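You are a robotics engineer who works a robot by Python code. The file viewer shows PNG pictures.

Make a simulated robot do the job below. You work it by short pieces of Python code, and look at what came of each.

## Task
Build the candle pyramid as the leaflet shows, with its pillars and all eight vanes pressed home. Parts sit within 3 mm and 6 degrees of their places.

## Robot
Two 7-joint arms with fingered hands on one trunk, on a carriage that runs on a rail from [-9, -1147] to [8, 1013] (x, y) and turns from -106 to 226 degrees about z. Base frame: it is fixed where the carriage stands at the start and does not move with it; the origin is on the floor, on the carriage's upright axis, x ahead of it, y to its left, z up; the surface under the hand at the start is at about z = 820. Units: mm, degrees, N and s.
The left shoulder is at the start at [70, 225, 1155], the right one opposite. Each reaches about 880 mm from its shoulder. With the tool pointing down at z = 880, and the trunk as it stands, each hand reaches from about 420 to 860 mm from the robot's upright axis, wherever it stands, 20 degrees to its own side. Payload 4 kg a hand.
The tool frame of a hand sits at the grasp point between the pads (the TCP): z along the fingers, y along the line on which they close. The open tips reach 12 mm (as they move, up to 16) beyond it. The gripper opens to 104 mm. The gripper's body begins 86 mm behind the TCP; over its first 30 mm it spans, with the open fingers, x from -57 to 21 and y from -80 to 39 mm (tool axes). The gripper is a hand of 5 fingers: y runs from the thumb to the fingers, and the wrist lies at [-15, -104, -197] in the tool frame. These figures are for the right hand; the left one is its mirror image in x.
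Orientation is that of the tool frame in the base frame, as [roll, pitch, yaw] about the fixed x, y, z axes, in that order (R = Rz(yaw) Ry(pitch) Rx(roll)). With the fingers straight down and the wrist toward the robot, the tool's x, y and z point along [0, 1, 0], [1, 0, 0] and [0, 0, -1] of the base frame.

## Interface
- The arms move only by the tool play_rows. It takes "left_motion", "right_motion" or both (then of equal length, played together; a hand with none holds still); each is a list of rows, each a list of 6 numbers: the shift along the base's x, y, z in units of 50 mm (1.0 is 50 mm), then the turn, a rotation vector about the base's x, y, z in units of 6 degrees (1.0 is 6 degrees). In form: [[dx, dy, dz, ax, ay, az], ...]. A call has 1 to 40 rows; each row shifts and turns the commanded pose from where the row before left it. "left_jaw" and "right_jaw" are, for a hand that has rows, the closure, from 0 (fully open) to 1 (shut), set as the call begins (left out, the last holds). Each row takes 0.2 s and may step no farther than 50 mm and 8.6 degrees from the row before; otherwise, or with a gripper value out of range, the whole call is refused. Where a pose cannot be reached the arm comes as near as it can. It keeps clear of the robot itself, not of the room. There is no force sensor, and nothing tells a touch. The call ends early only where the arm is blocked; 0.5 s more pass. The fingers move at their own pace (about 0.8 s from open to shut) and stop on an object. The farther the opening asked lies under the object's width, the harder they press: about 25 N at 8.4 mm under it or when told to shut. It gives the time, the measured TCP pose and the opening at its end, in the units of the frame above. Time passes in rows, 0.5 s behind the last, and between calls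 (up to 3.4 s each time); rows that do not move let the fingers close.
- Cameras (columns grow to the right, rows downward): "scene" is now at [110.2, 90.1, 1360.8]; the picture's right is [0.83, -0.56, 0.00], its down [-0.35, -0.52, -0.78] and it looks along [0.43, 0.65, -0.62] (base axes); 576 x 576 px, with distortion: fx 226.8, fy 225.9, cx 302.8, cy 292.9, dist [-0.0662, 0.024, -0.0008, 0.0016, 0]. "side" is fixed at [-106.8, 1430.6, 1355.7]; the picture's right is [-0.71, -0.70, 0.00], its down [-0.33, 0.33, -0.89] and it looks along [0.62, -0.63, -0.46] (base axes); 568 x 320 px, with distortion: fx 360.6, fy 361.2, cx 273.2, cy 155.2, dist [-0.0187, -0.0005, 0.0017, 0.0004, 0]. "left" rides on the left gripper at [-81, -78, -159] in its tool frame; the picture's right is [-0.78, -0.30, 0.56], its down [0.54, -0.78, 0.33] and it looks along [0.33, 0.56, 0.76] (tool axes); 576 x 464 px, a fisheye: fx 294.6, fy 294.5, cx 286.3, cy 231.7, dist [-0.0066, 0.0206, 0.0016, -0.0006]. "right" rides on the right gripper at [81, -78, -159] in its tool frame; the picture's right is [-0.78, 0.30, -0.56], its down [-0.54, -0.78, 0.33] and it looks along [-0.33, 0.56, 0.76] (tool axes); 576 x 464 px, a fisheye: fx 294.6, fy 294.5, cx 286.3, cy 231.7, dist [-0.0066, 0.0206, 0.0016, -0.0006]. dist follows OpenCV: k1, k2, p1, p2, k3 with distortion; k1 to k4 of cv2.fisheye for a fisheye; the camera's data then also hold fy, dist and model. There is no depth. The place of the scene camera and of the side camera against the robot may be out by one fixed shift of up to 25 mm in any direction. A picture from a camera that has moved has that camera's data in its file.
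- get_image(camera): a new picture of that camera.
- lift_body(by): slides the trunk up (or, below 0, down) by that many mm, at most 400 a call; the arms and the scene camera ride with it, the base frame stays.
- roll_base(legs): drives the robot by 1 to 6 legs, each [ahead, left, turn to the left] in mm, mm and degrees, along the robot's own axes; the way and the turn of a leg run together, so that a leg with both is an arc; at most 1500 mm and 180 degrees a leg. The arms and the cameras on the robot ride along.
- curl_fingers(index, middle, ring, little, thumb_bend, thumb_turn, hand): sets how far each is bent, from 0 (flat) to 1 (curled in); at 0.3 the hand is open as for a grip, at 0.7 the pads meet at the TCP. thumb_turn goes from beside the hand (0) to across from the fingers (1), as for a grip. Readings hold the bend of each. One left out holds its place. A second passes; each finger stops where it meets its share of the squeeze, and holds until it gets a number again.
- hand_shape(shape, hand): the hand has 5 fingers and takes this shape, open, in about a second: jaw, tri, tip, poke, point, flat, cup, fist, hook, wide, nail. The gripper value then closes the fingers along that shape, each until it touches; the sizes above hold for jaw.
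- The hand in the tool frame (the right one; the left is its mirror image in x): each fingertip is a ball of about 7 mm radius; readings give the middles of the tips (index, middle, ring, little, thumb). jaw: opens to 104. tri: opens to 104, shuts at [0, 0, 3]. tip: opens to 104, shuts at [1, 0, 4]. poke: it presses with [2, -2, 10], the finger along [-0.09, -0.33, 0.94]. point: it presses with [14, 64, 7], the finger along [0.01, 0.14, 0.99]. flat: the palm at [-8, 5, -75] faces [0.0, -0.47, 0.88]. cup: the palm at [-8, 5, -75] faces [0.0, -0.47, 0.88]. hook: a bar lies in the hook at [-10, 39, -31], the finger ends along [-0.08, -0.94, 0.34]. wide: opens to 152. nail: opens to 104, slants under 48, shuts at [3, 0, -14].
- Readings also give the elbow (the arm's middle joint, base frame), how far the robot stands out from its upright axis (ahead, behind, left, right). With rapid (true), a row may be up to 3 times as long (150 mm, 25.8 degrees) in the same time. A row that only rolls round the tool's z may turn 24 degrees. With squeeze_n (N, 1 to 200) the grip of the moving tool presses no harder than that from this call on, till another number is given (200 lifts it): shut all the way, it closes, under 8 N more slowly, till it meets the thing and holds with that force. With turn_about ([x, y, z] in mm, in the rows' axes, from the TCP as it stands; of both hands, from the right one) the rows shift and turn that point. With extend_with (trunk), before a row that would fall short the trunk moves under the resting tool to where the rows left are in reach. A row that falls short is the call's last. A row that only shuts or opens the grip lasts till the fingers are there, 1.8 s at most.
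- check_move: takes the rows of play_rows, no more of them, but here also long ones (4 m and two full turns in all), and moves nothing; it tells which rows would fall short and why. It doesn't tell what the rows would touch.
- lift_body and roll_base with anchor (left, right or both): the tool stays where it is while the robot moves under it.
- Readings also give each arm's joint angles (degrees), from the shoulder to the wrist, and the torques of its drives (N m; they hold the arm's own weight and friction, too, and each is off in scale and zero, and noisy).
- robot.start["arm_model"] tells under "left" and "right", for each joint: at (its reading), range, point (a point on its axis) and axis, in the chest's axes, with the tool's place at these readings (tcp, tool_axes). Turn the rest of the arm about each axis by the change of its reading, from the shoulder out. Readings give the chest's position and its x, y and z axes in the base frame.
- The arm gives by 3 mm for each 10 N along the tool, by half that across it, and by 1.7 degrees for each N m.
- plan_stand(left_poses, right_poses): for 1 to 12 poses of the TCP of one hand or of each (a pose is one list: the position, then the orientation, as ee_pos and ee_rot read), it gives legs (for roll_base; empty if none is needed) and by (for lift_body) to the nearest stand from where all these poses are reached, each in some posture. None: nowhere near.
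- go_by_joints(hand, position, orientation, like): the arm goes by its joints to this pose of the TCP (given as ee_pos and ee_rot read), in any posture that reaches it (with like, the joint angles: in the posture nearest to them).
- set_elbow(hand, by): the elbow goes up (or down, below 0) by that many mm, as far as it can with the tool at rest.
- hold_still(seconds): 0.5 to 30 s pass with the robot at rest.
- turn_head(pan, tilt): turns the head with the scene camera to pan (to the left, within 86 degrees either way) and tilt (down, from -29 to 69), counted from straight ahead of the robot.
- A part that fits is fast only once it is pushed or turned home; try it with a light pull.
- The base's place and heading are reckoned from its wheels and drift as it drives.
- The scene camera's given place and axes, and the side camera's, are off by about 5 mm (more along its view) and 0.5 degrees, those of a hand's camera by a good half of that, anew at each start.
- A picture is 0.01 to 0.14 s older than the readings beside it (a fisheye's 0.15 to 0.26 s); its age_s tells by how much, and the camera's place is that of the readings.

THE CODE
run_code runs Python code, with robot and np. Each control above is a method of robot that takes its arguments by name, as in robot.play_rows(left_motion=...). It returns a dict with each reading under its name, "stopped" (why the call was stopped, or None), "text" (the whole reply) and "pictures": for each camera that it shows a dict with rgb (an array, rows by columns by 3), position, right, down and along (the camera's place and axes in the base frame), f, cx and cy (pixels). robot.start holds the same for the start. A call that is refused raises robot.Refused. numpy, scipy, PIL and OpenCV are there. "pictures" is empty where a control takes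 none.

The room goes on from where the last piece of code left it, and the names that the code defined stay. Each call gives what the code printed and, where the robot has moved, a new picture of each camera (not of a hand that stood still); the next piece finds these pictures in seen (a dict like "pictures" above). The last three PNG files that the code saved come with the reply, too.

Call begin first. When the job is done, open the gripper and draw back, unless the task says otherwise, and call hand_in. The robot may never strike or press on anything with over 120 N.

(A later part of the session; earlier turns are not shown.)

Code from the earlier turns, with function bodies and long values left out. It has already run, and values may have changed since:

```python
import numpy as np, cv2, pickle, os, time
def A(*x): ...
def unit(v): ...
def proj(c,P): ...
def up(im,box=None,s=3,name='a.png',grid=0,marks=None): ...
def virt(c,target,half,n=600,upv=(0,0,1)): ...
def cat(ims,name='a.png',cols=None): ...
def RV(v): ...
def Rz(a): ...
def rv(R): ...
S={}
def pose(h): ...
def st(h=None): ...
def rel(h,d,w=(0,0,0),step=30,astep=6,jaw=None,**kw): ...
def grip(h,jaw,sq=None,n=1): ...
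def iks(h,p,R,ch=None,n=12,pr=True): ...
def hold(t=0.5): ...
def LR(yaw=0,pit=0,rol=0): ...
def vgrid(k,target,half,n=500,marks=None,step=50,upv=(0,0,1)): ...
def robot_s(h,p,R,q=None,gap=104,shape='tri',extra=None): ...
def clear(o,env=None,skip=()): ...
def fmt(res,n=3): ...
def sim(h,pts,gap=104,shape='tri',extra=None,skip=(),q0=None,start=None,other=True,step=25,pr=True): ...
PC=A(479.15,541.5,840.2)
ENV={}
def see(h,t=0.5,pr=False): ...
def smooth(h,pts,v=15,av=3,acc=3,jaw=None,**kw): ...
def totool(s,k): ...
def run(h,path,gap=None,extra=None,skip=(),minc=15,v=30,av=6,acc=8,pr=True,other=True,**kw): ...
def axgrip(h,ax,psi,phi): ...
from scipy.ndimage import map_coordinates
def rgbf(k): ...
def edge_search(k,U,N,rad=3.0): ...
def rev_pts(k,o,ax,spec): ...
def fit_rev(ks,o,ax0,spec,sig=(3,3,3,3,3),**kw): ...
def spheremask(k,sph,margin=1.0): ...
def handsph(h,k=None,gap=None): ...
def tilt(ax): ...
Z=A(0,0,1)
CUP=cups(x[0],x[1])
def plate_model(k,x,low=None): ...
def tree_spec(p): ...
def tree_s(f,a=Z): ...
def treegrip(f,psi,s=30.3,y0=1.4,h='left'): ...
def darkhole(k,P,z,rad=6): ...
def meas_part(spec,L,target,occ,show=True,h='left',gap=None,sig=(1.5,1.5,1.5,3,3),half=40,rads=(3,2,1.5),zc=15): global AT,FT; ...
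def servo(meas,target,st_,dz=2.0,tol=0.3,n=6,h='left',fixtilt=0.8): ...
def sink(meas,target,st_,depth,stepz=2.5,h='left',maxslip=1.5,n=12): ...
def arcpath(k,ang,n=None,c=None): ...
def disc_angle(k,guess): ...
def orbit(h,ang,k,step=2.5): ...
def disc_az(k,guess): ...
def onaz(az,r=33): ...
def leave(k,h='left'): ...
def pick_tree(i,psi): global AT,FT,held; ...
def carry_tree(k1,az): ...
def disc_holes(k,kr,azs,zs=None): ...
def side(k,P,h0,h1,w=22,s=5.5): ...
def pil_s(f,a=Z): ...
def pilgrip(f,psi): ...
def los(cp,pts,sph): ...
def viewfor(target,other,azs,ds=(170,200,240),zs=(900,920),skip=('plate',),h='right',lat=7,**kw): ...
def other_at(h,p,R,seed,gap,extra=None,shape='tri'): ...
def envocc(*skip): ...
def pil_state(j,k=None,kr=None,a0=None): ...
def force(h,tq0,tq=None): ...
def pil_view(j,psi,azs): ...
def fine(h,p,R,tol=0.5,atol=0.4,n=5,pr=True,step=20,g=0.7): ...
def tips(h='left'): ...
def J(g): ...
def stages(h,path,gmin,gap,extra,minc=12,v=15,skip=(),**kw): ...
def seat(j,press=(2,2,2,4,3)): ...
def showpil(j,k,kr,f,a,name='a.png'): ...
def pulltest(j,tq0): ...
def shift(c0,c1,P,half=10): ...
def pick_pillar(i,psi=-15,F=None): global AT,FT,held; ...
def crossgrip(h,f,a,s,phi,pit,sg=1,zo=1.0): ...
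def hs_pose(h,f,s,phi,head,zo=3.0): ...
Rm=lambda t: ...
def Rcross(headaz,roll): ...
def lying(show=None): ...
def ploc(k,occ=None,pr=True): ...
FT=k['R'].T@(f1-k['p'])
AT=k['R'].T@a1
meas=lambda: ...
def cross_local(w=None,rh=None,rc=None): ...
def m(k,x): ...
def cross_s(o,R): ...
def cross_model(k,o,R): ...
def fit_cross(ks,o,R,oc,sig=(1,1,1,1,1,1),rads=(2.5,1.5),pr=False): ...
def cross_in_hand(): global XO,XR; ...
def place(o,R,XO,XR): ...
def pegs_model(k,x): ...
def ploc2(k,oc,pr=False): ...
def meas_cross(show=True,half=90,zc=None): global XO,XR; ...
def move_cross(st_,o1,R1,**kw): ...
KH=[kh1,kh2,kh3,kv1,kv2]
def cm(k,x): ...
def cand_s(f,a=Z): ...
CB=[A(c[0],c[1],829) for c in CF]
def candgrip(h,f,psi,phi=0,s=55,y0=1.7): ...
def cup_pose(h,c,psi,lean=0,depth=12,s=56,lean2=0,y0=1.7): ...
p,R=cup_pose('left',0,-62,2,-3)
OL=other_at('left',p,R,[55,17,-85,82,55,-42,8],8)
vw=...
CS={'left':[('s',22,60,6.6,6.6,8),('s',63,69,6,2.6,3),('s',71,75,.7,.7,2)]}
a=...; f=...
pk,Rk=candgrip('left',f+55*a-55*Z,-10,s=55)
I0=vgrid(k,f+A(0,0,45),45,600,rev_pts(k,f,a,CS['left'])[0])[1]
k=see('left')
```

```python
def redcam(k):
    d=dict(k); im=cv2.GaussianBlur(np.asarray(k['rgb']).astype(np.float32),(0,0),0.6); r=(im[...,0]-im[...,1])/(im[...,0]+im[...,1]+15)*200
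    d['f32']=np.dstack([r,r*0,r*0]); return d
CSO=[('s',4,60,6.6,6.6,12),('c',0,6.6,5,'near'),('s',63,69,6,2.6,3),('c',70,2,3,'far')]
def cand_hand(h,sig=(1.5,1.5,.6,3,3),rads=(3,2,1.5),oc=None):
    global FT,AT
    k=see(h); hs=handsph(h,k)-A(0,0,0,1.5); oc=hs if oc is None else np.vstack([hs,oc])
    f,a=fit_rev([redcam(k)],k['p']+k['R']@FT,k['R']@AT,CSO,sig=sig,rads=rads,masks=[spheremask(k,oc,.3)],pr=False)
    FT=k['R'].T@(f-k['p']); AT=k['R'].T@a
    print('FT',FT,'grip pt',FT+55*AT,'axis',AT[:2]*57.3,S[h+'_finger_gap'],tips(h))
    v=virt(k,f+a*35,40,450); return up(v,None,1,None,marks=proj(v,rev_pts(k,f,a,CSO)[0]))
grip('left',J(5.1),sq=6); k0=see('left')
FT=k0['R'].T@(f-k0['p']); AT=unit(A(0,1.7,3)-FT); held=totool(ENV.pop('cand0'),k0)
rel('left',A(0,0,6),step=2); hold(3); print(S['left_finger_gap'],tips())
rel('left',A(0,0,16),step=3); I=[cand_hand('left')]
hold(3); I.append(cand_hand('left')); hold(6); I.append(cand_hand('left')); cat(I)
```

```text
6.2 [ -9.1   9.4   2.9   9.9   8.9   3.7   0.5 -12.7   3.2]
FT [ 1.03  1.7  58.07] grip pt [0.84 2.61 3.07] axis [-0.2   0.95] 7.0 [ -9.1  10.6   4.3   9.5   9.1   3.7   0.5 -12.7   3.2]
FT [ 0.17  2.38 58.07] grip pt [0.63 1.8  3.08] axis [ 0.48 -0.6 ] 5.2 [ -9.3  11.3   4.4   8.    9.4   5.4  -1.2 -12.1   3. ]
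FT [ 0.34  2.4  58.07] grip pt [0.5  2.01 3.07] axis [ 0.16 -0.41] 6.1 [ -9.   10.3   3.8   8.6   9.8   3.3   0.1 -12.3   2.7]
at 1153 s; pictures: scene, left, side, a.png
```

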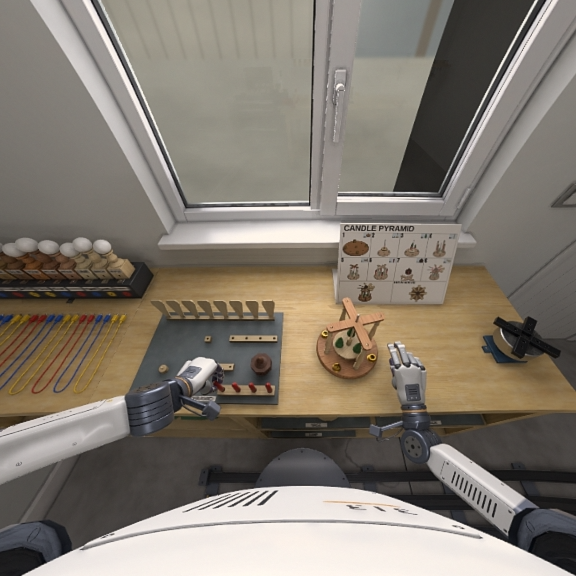

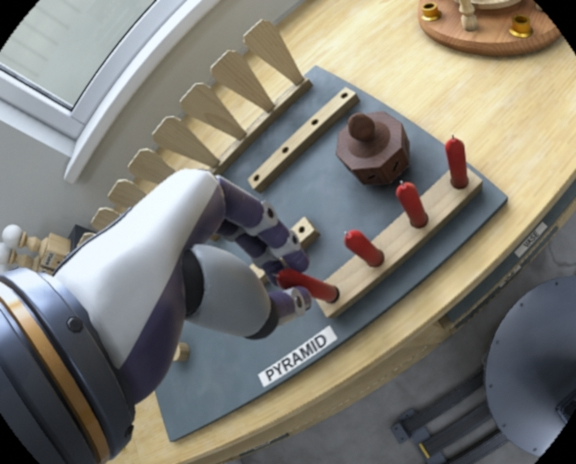

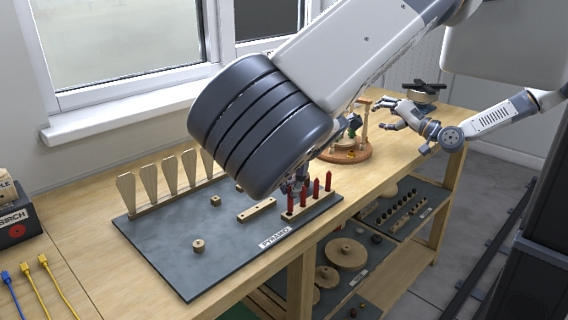

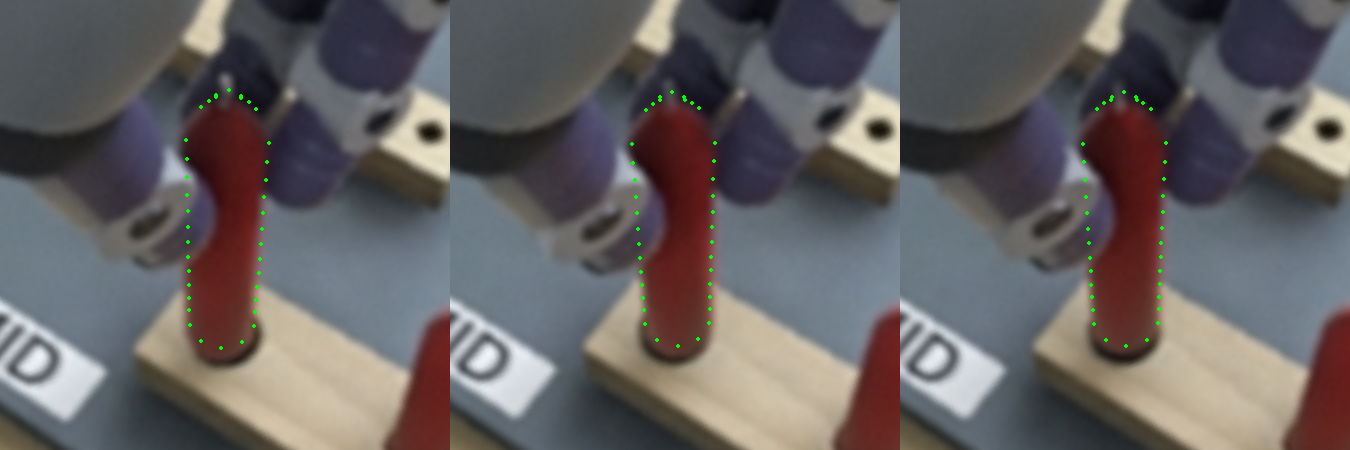

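```python
FT=A(-0.6,0.2,58); AT=A(0,0,-1.)
I=cand_hand('left')
def cup_target(h,c,psi,dz,lean=2,out=0):
    rad=unit((CUP[c]-PC)*A(1,1,0)); a=RV(np.cross(Z,rad)*lean)@Z
    yw=Rz(psi)@A(1,0,0); yw=unit(yw-a*(yw@a)); y=A(0,1,0); yt=unit(y-AT*(y@AT))
    R=np.c_[a,yw,np.cross(a,yw)]@np.c_[AT,yt,np.cross(AT,yt)].T
    return CUP[c]+A(0,0,dz)+rad*out-R@FT,R
held=cand_s(FT,AT)
p,R=pose('left')
legs=[[(p+A(10,0,50),None),(A(410,890,975),LR(-20))],[(A(500,780,970),LR(-45)),cup_target('left',0,-62,20,2,60)],[cup_target('left',0,-62,8,2,20)]]
q,w=sim('left',[pp for l in legs for pp in l]+[cup_target('left',0,-62,4,2,0)],gap=8,extra=held)
```

```text
FT [-0.64  0.8  57.95] grip pt [0.7  1.59 2.97] axis [1.39 0.83] 6.1 [ -9.   10.3   3.8   8.6   9.8   3.3   0.1 -12.3   2.7]
[353. 928. 958.] q [ 15.  70. -62. 137.   7. -60.  69.] mg 7  elb [ 118. 1238. 1243.] | fing-cand1 32; held-cand1 33; held-tray 36
[410. 890. 975.] q [ 27.  62. -62. 131.  22. -59.  53.] mg 8  elb [ 162. 1217. 1216.] | held-cand1 34; thumb-cand1 60; fing-cand1 61
[500. 780. 970.] q [ 45.  42. -70. 109.  44. -54.  20.] mg 16  elb [ 268. 1136. 1183.] | held-hub 39; fing-vane7 69; held-cand1 73
[554. 666. 934.] q [ 52.  21. -76.  82.  59. -46.  -6.] mg 39  elb [ 333. 1031. 1171.] | held-cups 51; held-table 54; fing-cross 55
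[533. 632. 922.] q [ 50.  18. -77.  82.  53. -46.  -0.] mg 41  elb [ 331. 1009. 1158.] | held-cups 11; held-plate 24; fing-P0 25
[523. 615. 918.] q [ 49.  16. -77.  82.  50. -46.   2.] mg 39  elb [ 330.  998. 1153.] | held-cups 0; fing-P0 13; fing-cross 15
at 1154 s; pictures: scene, side
```

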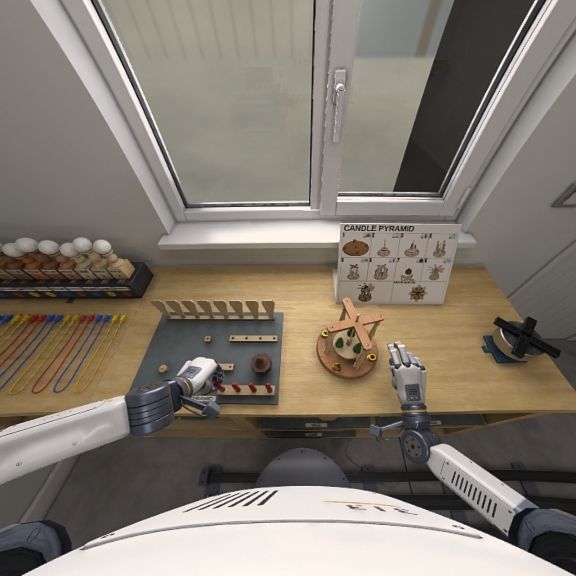

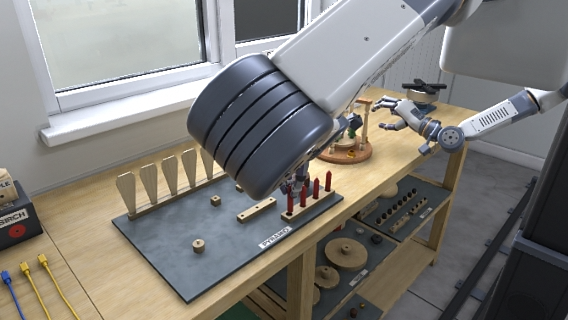

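```python
stages('left',legs,3,8,held,minc=9,v=16)
k=see('left'); kr=see('right',0); f=k['p']+k['R']@FT; a=k['R']@AT
ims=[]
for c in(k,kr):
    v=virt(c,CUP[0]+A(5,10,40),70,900); ims.append(up(v,None,1,None,marks=proj(v,np.vstack([rev_pts(c,f,a,CSO)[0],plate_model(c,np.zeros(3))[0]]))))
cat(ims)
```

```text
[410.3, 888.8, 975.7] 6.5 [ -9.   10.3   3.8   9.1   8.8   3.8  -0.9 -11.4   2.8]
[553.7, 666.1, 933.3] 5.8 [ -9.   10.3   3.8   9.3   8.7   4.3  -0.3 -13.2   1.9]
[534.1, 631.2, 923.0] 6.6 [ -9.   10.3   3.8   9.3   8.7   4.3  -0.3 -13.2   1.9]
at 1164 s; pictures: scene, left, side, a.png
```

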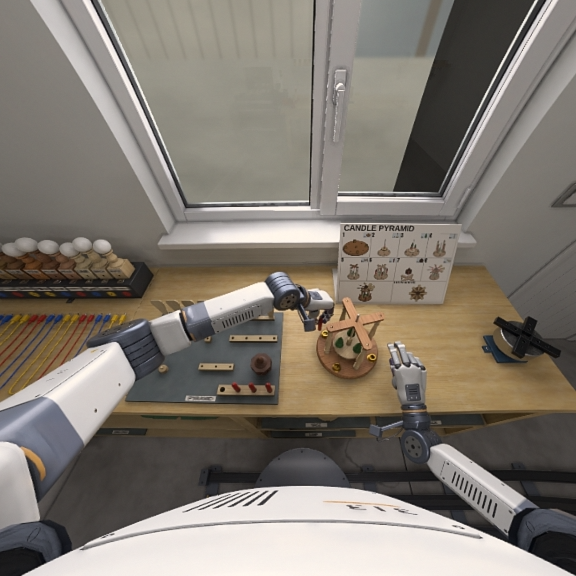

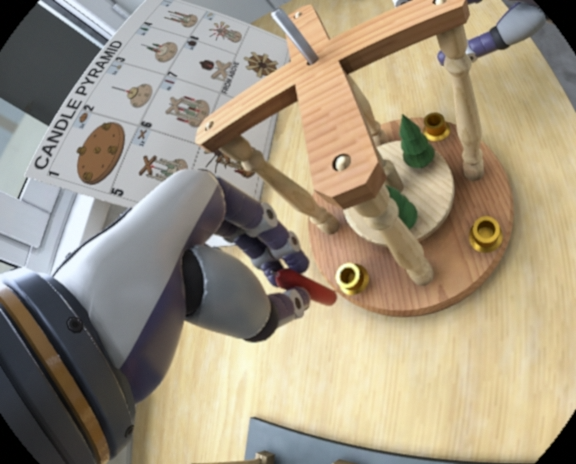

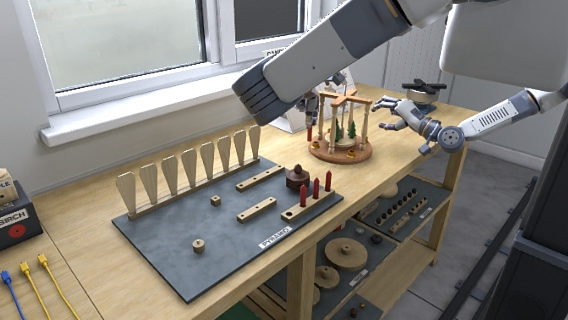

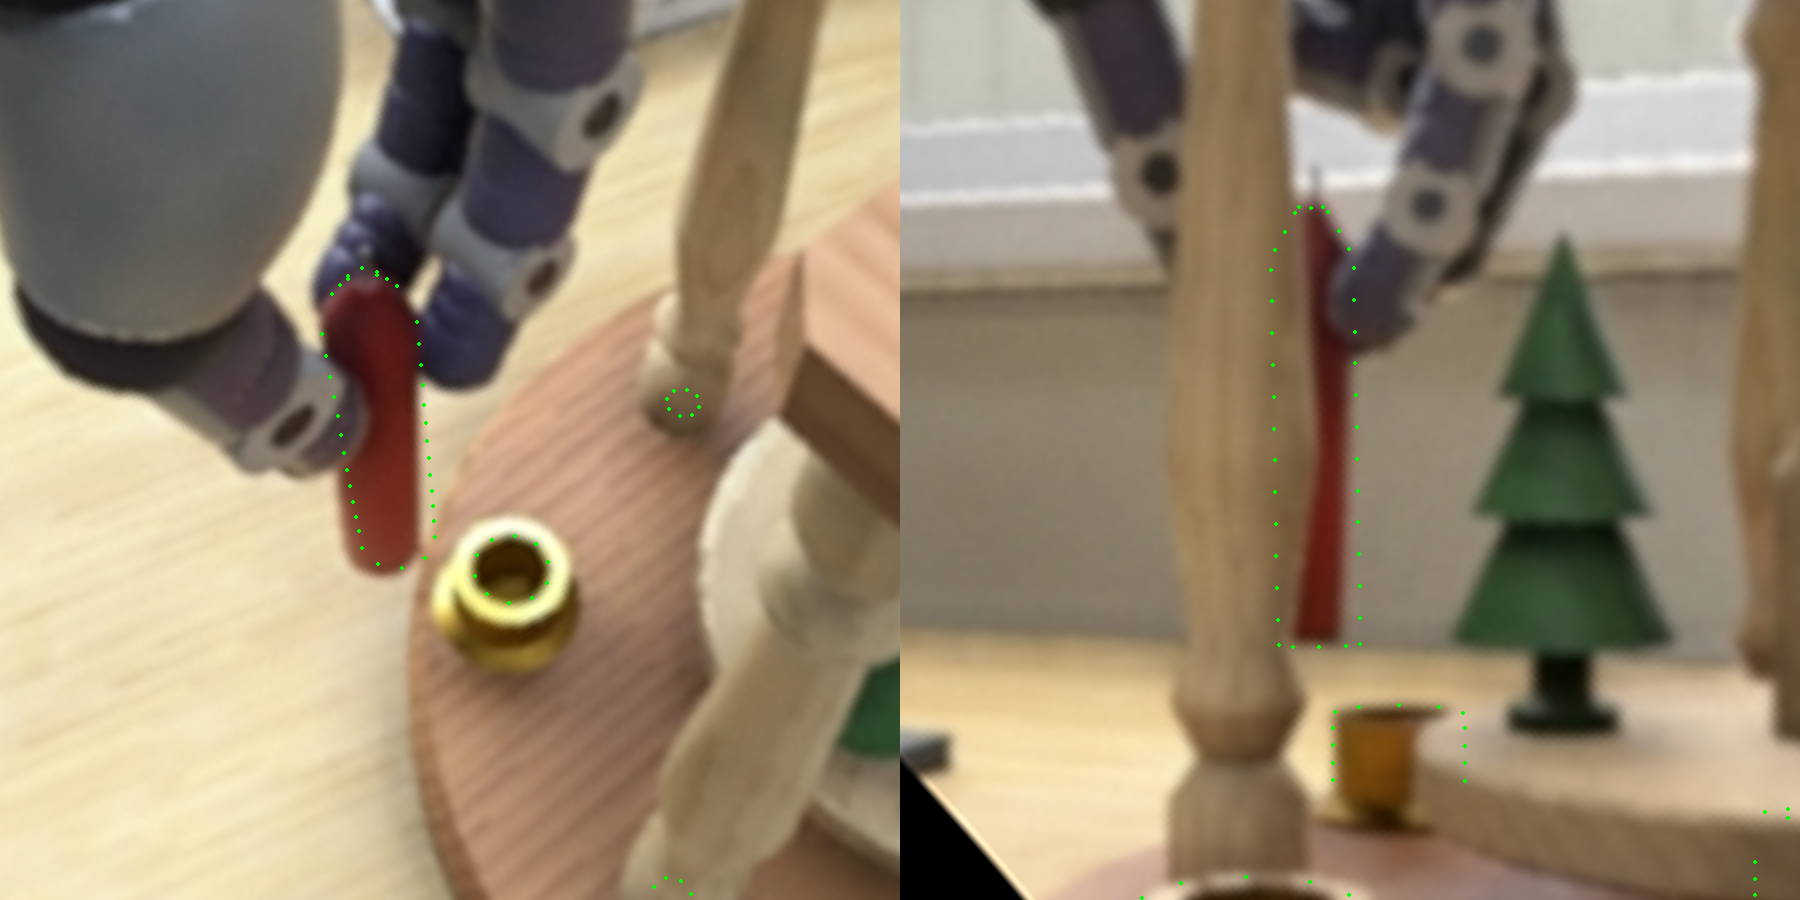

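```python
CSB={'own':[('s',3,60,6.5,6.5,12),('c',0,6.5,7,'near'),('s',63,69,6,2.6,3)],'side':[('s',2,44,6.5,6.5,10),('c',0,6.5,5,'near'),('s',63,69,6,2.6,3)]}
def meas_cand(h,c,show=True,sig=(1.5,1.5,.8,2,2),rads=(3,2,1.5),half=45):
    global FT,AT
    oh='right' if h=='left' else 'left'
    k=see(h); kr=see(oh,0); hs=handsph(h,k); f=k['p']+k['R']@FT; a=k['R']@AT
    oc=np.vstack([hs,envocc('cups'),cand_s(f,a)]); k=ploc2(k,oc); kr=ploc2(kr,oc); f=k['p']+k['R']@FT
    o2=np.vstack([hs-A(0,0,0,1.5),envocc('cups')]); top=CUP[c][2]
    def mk(cam_):
        sm=spheremask(cam_,o2,.3)
        return lambda U,P:sm(U,P)&(P[:,2]>top+(0.5 if cam_ is k else 1.5))
    f,a=fit_rev([redcam(k),redcam(kr)],f,a,{h:CSB['own'],oh:CSB['side']},sig=sig,rads=rads,masks=[mk(k),mk(kr)],pr=False)
    FT=k['R'].T@(f-k['p']); AT=k['R'].T@a
    print('foot-cup',f-CUP[c],'tilt',tilt(a),'FT',FT,'tcp',k['p'],S[h+'_finger_gap'])
    if show:
        ims=[]
        for cc,sp in((k,'own'),(kr,'side')):
            v=virt(cc,CUP[c]+A(0,0,22),half,750); ims.append(up(v,None,1,None,marks=proj(v,np.vstack([rev_pts(cc,f,a,CSB[sp])[0],rev_pts(cc,CUP[c],Z,[('c',0,6.8,10)] if sp=='own' else [('s',-10,-1,10,10,4)])[0]]))))
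        cat(ims)
    return k,kr,f,a
FT=FT+A(0.5,-2.7,-0.5); AT=unit(A(0.5,1,3)-FT)
st_=meas_cand('left',0,False,rads=(4,3,2,1.5))
p,R=cup_target('left',0,-62,5,2,0); k=st_[0]
print(fmt(clear(robot_s('left',p,R,None,8,'tri'))))
rel('left',p-k['p'],rv(R@k['R'].T),step=6,astep=1)
st_=meas_cand('left',0)
```

```text
foot-cup [11.01 19.77  9.87] tilt [0.76 0.07] FT [ 0.71 -1.04 56.86] tcp [533.32 632.27 922.95] 5.4
fing-P0 13; fing-cross 16; palm-cross 21
foot-cup [-0.65 -0.07  4.71] tilt [0.7  2.26] FT [ 0.39 -1.04 56.99] tcp [522.27 614.   917.89] 7.0
at 1167 s; pictures: scene, left, side, a.png
```

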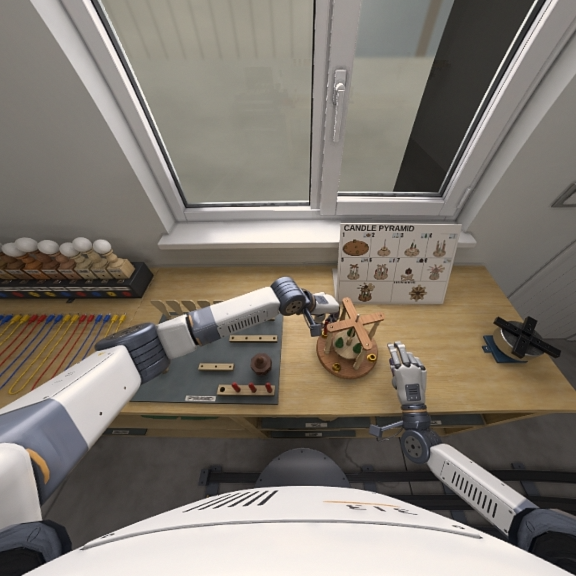

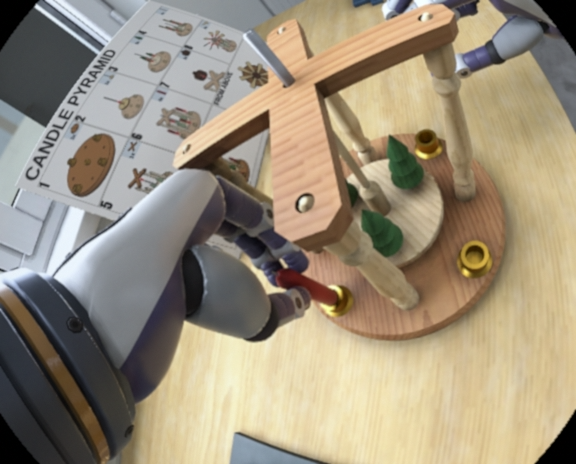

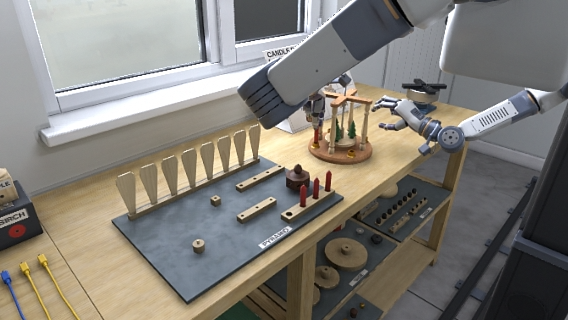

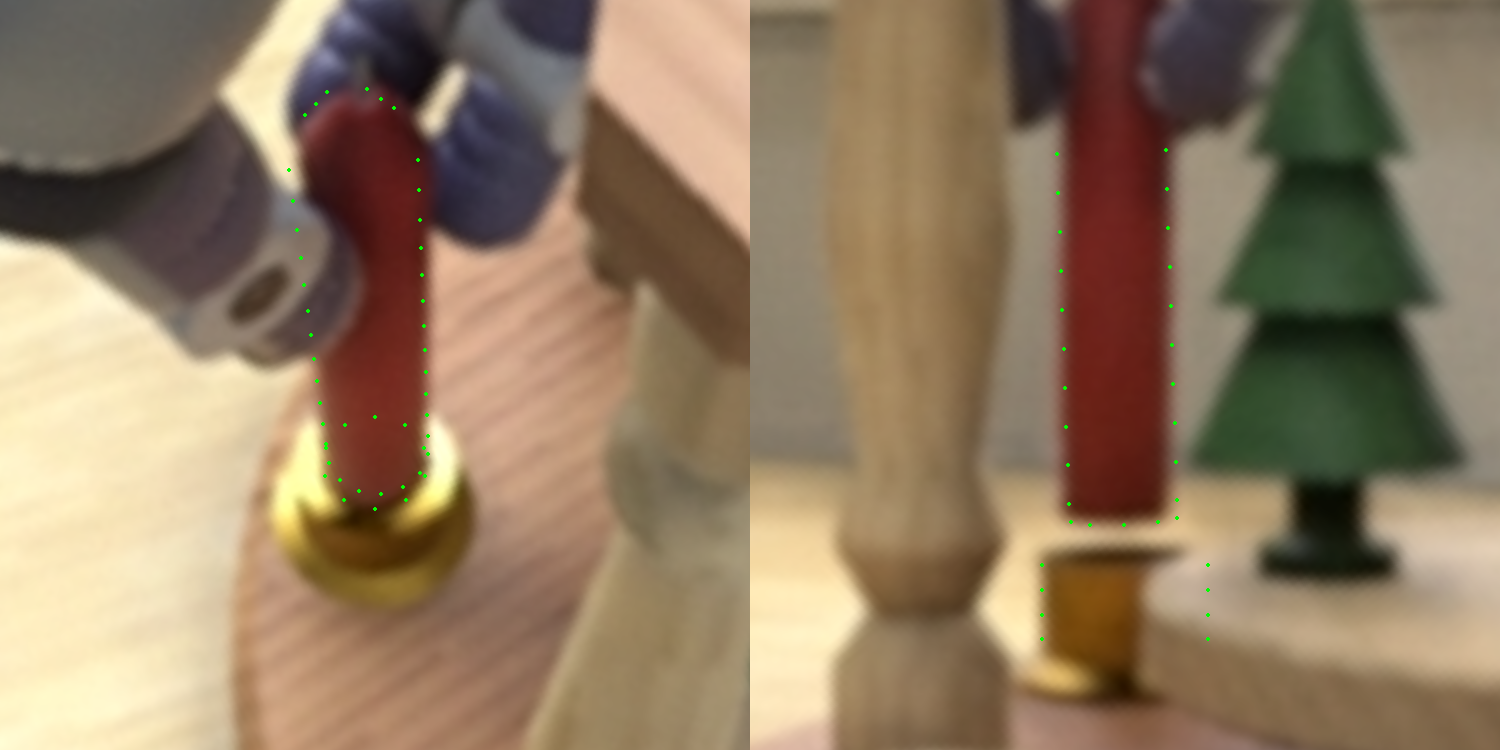

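```python
k,kr,f,a=st_
hs=handsph('left',k); o2=np.vstack([hs-A(0,0,0,1.5),envocc('cups')])
ims=[]
for cc,sp in((k,'own'),(kr,'side')):
    P,T=rev_pts(cc,f,a,CSB[sp]); U=proj(cc,P); rc=redcam(cc); D=proj(cc,P+0.05*T)-U; D/=np.linalg.norm(D,axis=1)[:,None]; N=np.c_[-D[:,1],D[:,0]]
    off,ok,b=edge_search(rc,U,N,2); m=spheremask(cc,o2,.3)(U,P)
    print(sp,'vis',m.astype(int)); print(ok.astype(int)); print(np.round(off,1)); print(np.round(b))
    d=dict(cc); d['rgb']=np.clip(np.dstack([rc['f32'][...,0]]*3)*2+40,0,255); ims.append(virt(d,CUP[0]+A(0,0,22),45,600)['rgb'])
cat(ims); print(list(ENV))
```

```text
own vis [1 1 1 1 1 1 1 1 1 1 1 1 1 1 1 1 1 1 0 0 0 0 0 0 1 1 1 1 1 1 1 1 1 1 1 1 1]
[0 1 1 1 1 1 1 1 1 0 0 0 0 1 1 0 0 0 0 0 0 0 0 0 0 0 0 0 0 1 0 1 0 0 1 1 0]
[-1.3 -1.1 -0.7 -0.5 -0.4 -0.1  0.   0.2  0.4  1.2  1.5  1.5  0.7  0.9  0.9  1.   1.   1.3 -1.5  1.5 -0.4  1.4  1.8  1.8 -0.3  0.9  0.6  1.7  1.1 -0.1 -1.2
  0.3  1.9 -1.6 -0.2  0.1  0.5]
[21. 19. 17. 17. 18. 20. 21. 23. 25. 17. 19. 22. 16. 16. 12. 12.  9.  2.  2.  3.  0.  1. 10. 13. 14. 13.  5.  7. 16. 18. 20. 11.  6.  9. 12. 12. 14.]
side vis [1 1 1 1 1 1 1 1 1 1 1 1 1 1 1 1 1 1 1 1 1 1 1 1 1 1 1 1 0 1 1]
[0 0 0 0 0 1 0 1 1 1 1 1 1 1 0 1 0 0 0 0 0 0 0 0 0 1 1 1 0 0 0]
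[-1.7 -1.3 -1.3 -1.1 -1.1 -0.8 -0.7 -0.5 -0.5 -0.2  0.2  0.1  0.   0.1  0.4  0.5  0.6  1.   1.2  1.4 -1.4 -1.2 -1.2 -1.3 -1.7 -0.3 -0.2 -0.1  1.7  1.8  1.8]
[19. 24. 25. 26. 26. 25. 25. 26. 29. 28. 21. 24. 24. 26. 25. 26. 25. 26. 27. 28. 23. 26. 26. 16.  8. 24. 24. 13. 16. 15. 11.]
['plate', 'cups', 'vane0', 'vane1', 'vane2', 'vane3', 'vane4', 'vane5', 'vane6', 'vane7', 'hub', 'cand1', 'cand2', 'cand3', 'box', 'jig', 'shaft', 'treeA', 'treeB', 'treeC', 'P0', 'P2', 'P1', 'P3', 'cross']
at 1167 s; pictures: a.png
```

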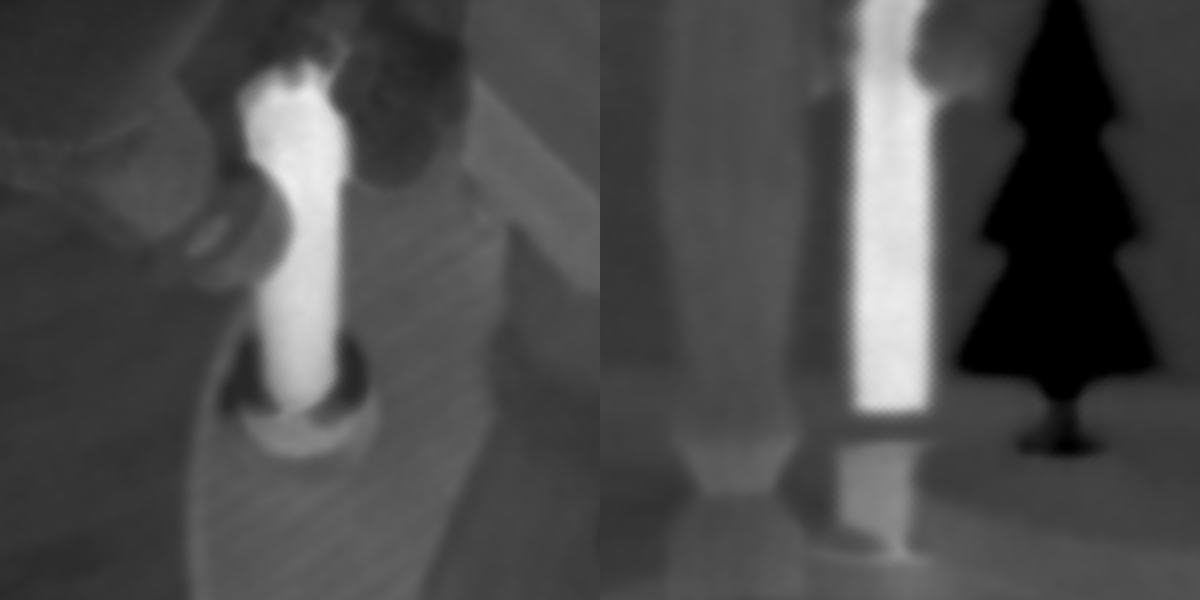

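```python
def edge_search(k,U,N,rad=3.0):
    t=np.arange(-rad-2.0,rad+2.01,0.25); Q=U[:,None]+N[:,None]*t[None,:,None]; im=rgbf(k)
    Tn=np.c_[-N[:,1],N[:,0]]; pr=0
    for o in(-.7,0,.7):
        Qo=Q+o*Tn[:,None]
        pr=pr+np.stack([map_coordinates(im[...,c],[Qo[...,1],Qo[...,0]],order=1,mode='nearest') for c in range(3)],-1)/3
    g=np.linalg.norm(pr[:,4:]-pr[:,:-4],axis=2); tt=t[2:-2]
    lm=np.zeros(g.shape,bool); lm[:,1:-1]=(g[:,1:-1]>=g[:,:-2])&(g[:,1:-1]>=g[:,2:]); lm&=np.abs(tt)<=rad
    sc=g*np.exp(-0.5*(tt/(rad*1.2))**2)*lm; j=sc.argmax(1); i=np.arange(len(U))
    b=g[i,j]; ok=lm[i,j]&(b>4)
    ww=np.clip(g-0.6*b[:,None],0,None)*(np.abs(tt[None]-tt[j][:,None])<1.6); off=(ww*tt).sum(1)/(ww.sum(1)+1e-9)
    ok&=(U[:,0]>3)&(U[:,0]<im.shape[1]-4)&(U[:,1]>3)&(U[:,1]<im.shape[0]-4)
    return off,ok,b
st_=meas_cand('left',0)
```

```text
foot-cup [-1.08  0.45  5.46] tilt [1.25 0.64] FT [ 0.19 -1.48 56.31] tcp [522.2  614.19 917.97] 5.7
at 1167 s; pictures: scene, side, a.png
```

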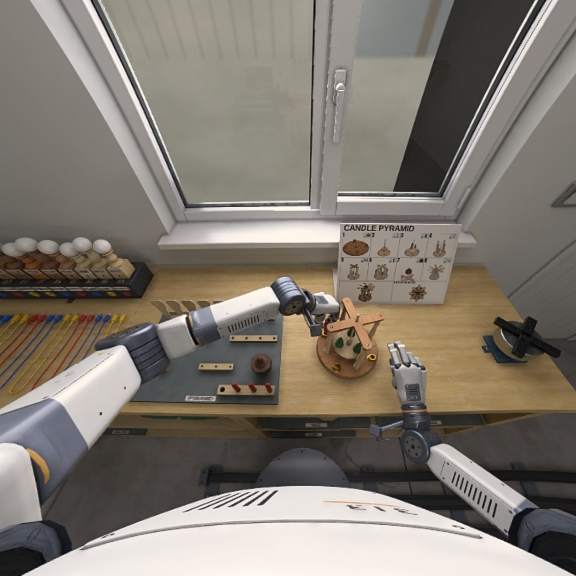

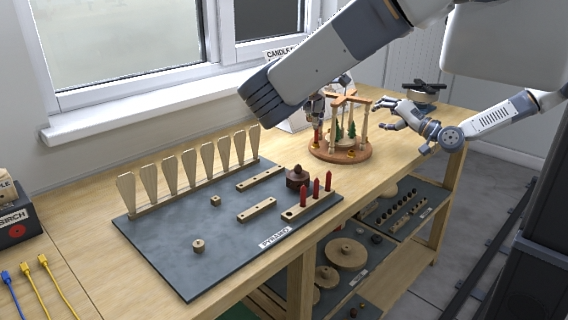

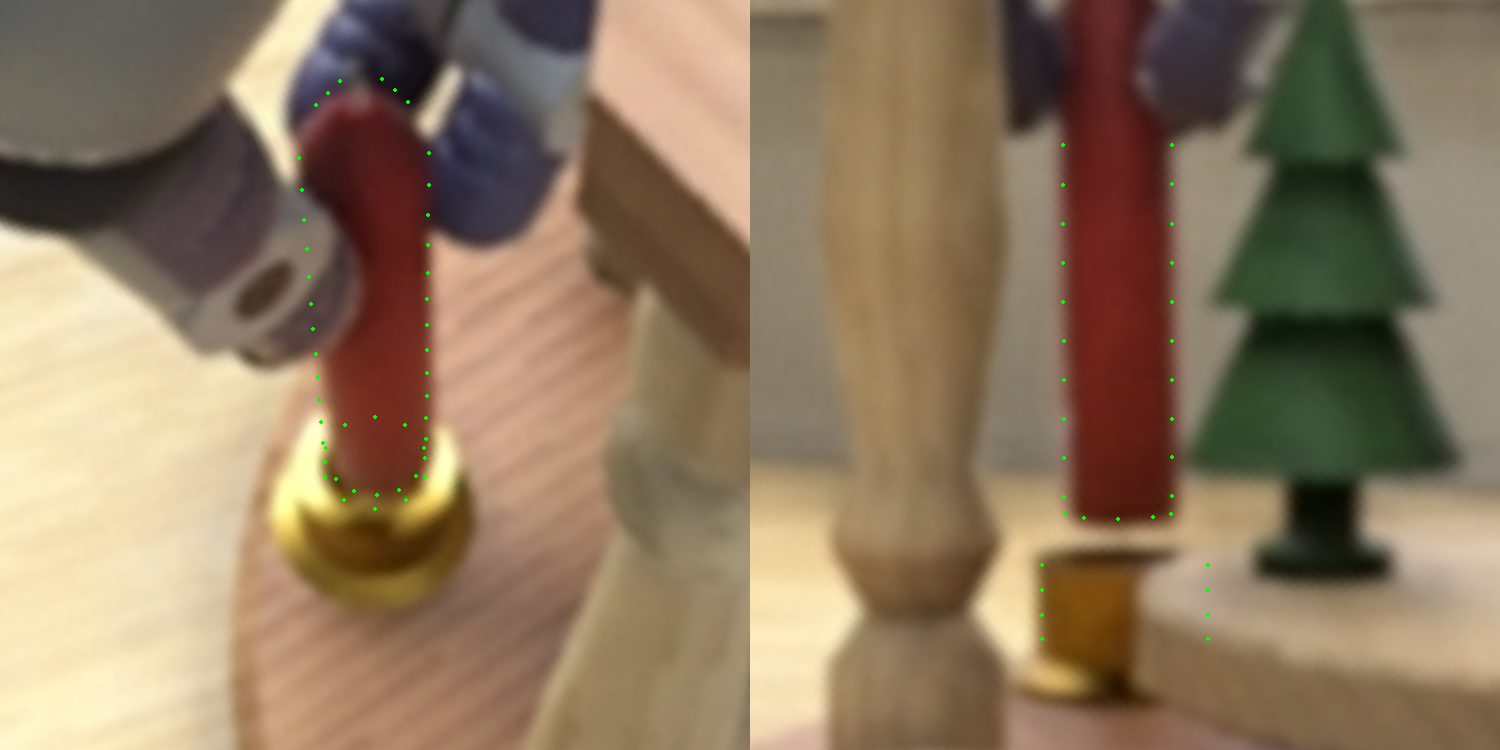

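```python
def cand_in(h,c,st_,hover=1.8):
    k,kr,f,a=st_
    for it in range(4):
        e=CUP[c]+A(0,0,hover)-f
        if np.linalg.norm(e[:2])<0.35 and abs(e[2])<1.2: break
        rel(h,e*(0.8 if it else 1),step=3); k,kr,f,a=meas_cand(h,c,False)
    F0=FT.copy(); tq0=A(S[h+'_joint torques'])
    for it in range(8):
        z0=k['p'][2]; above=f[2]>CUP[c][2]
        lat=(CUP[c]-f)[:2]*0.6 if above else -a[:2]*2.5
        rel(h,A(lat[0],lat[1],-2.5),step=1.3); k,kr,f,a=meas_cand(h,c,False,sig=(1,1,.5,1.5,1.5)); F=force(h,tq0); print('    F',F)
        if F[2]<-3.5 or F0[2]-FT[2]>1.5 or f[2]<CUP[c][2]-13.5: break
    return meas_cand(h,c,sig=(1,1,.5,1.5,1.5))
st_=cand_in('left',0,st_)
```

```text
foot-cup [-0.38 -0.33  1.41] tilt [0.9  0.56] FT [ 0.77 -1.32 57.15] tcp [522.32 613.32 914.78] 6.9
foot-cup [0.79 1.36 0.93] tilt [ 1.49 -0.1 ] FT [ 0.96 -1.68 57.73] tcp [523.46 614.62 914.89] 6.1
foot-cup [-0.53  0.29  2.23] tilt [ 1.76 -0.22] FT [ 0.85 -1.77 57.42] tcp [522.31 613.51 915.88] 7.9
foot-cup [-0.3  -2.19  2.14] tilt [2.03 0.79] FT [-0.4  -0.97 57.42] tcp [523.26 612.32 915.73] 5.9
foot-cup [ 0.25  1.08 -1.1 ] tilt [ 1.99 -0.14] FT [ 0.55 -1.77 57.24] tcp [523.37 614.43 912.36] 7.3
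    F [-0.22  0.25  0.43]
foot-cup [ 0.46  0.72 -2.97] tilt [ 1.62 -0.88] FT [ 0.99 -2.31 57.09] tcp [523.41 613.39 910.38] 7.3
    F [-0.73  1.19  1.33]
foot-cup [ 0.37  1.49 -6.25] tilt [ 1.76 -0.88] FT [ 0.82 -2.21 57.07] tcp [523.45 614.32 907.07] 7.3
    F [-0.14  0.44  0.13]
foot-cup [ 0.3   1.36 -7.25] tilt [ 1.79 -0.78] FT [ 0.76 -2.17 57.1 ] tcp [523.4  614.24 906.11] 7.3
    F [-0.35  0.25  0.32]
foot-cup [ 0.17  1.27 -9.86] tilt [ 1.43 -0.31] FT [ 0.56 -2.09 57.23] tcp [523.4  614.29 903.61] 6.7
    F [-0.59  1.03  1.36]
foot-cup [  0.31   1.05 -12.63] tilt [ 1.52 -0.32] FT [ 0.36 -2.02 57.2 ] tcp [523.7  614.26 900.81] 5.6
    F [ 0.21 -0.12 -0.24]
foot-cup [  0.59   0.51 -13.7 ] tilt [ 1.47 -0.9 ] FT [ 0.96 -2.57 56.84] tcp [523.64 612.97 899.42] 5.8
    F [-0.45  1.16 -2.51]
foot-cup [  0.42   0.86 -13.43] tilt [ 1.13 -1.41] FT [ 1.02 -2.76 56.81] tcp [523.53 613.12 899.67] 6.2
at 1182 s; pictures: scene, left, side, a.png
```

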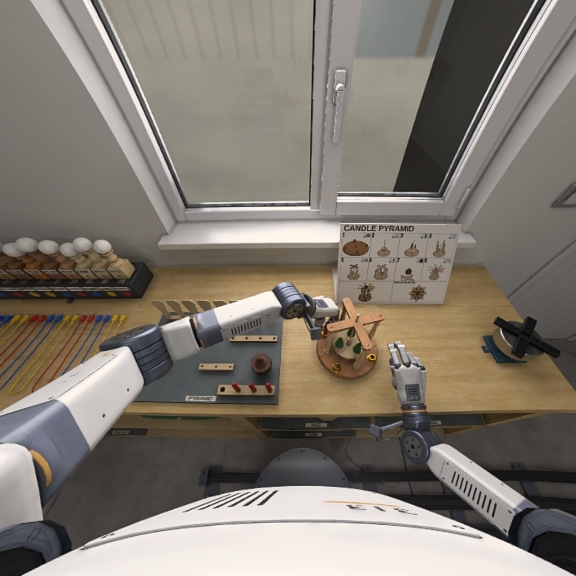

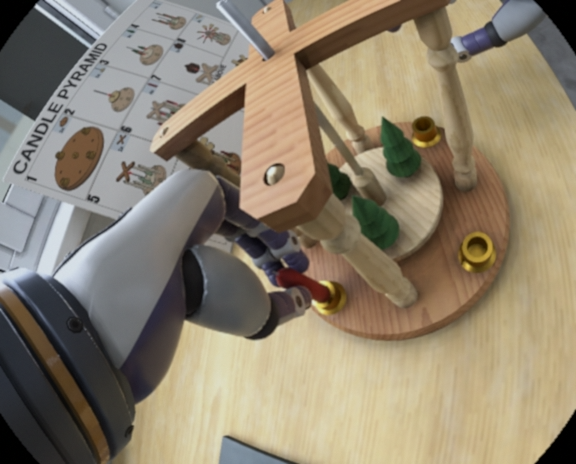

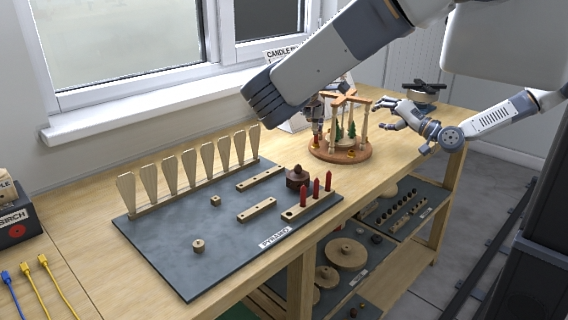

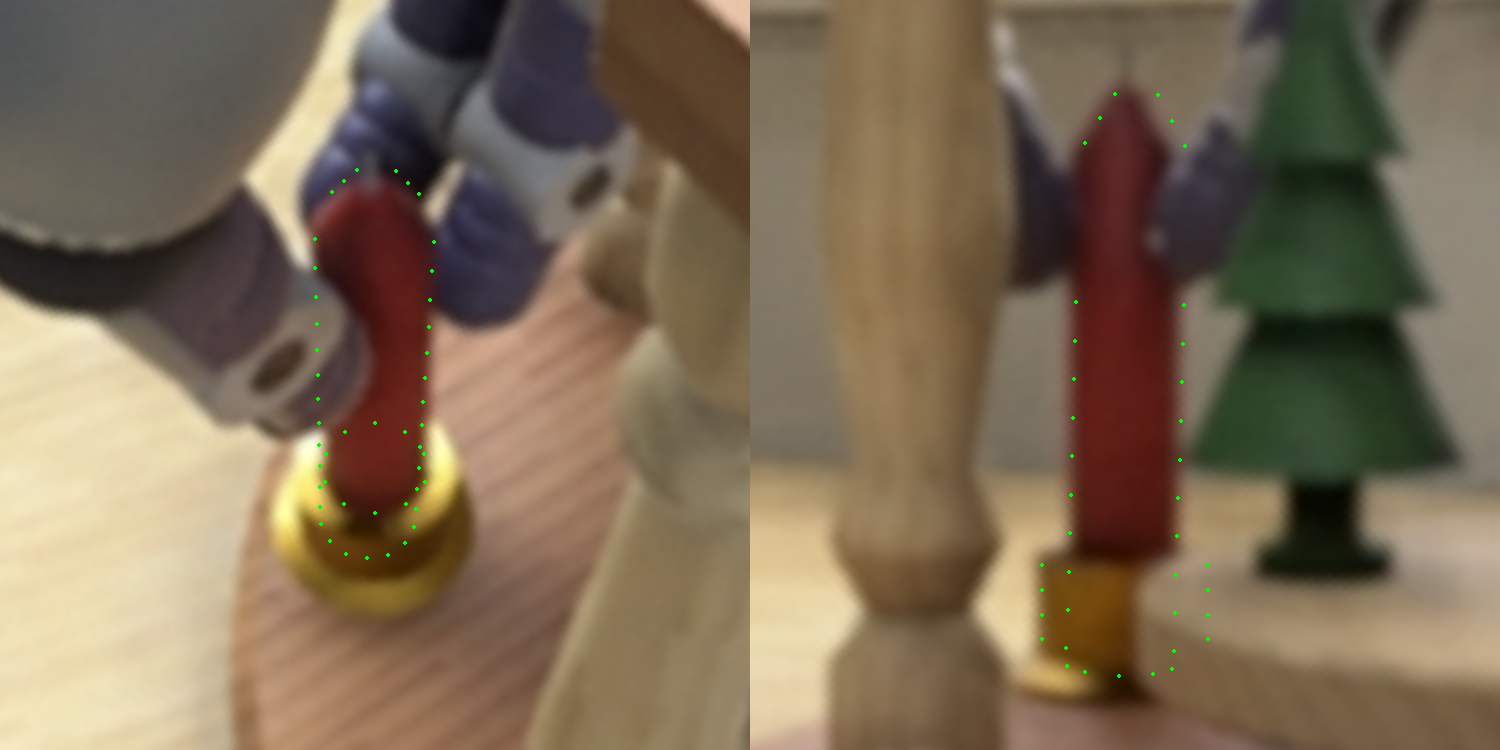

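```python
def cand_release(h,c):
    tq0=A(S[h+'_joint torques']); z0=see(h,0)['p'][2]
    rel(h,A(0,0,-2.5),step=1.3); k=see(h); print('push',force(h,tq0),'sank %.2f'%(z0-k['p'][2]))
    rel(h,A(0,0,2),step=2); grip(h,J(19))
    ENV['C%d'%c]=cand_s(CUP[c]-A(0,0,14))
    rad=unit((CUP[c]-PC)*A(1,1,0)); p,R=pose(h)
    run(h,[(p+A(0,0,20)+rad*1,R),(p+A(0,0,38)+rad*4,R),(p+A(0,0,45)+rad*45,R)],gap=19,minc=3,skip=['C%d'%c],v=8,acc=3)
    oh='right' if h=='left' else 'left'; k=see(h); kr=see(oh,0)
    cat([side(kr,CUP[c],835,925,22,7),vgrid(k,CUP[c]+A(0,0,20),45,630)[1]])
cand_release('left',0); st('left')
```

```text
push [-0.3   0.75 -1.37] sank 0.93
[524. 615. 918.] q [ 49.  16. -77.  82.  52. -45.   1.] mg 39  elb [ 328.  999. 1151.] | fing-P0 9; fing-cross 14; palm-cross 20
[526. 617. 936.] q [ 50.  17. -76.  84.  53. -47.   2.] mg 40  elb [ 332. 1004. 1158.] | fing-cross 10; fing-P0 11; thumb-cross 26
[547. 652. 943.] q [ 52.  21. -75.  83.  59. -46.  -4.] mg 42  elb [ 333. 1026. 1169.] | fing-cross 22; fing-P0 25; palm-cross 42
left [547.9, 653.2, 942.2] [177.3, 1.3, 28.0] gap 19.2 q [51.4, 20.5, -74.2, 83.0, 58.8, -46.4, -4.9] elb [332.2, 1025.7, 1167.6]
at 1189 s; pictures: scene, left, side, a.png
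```

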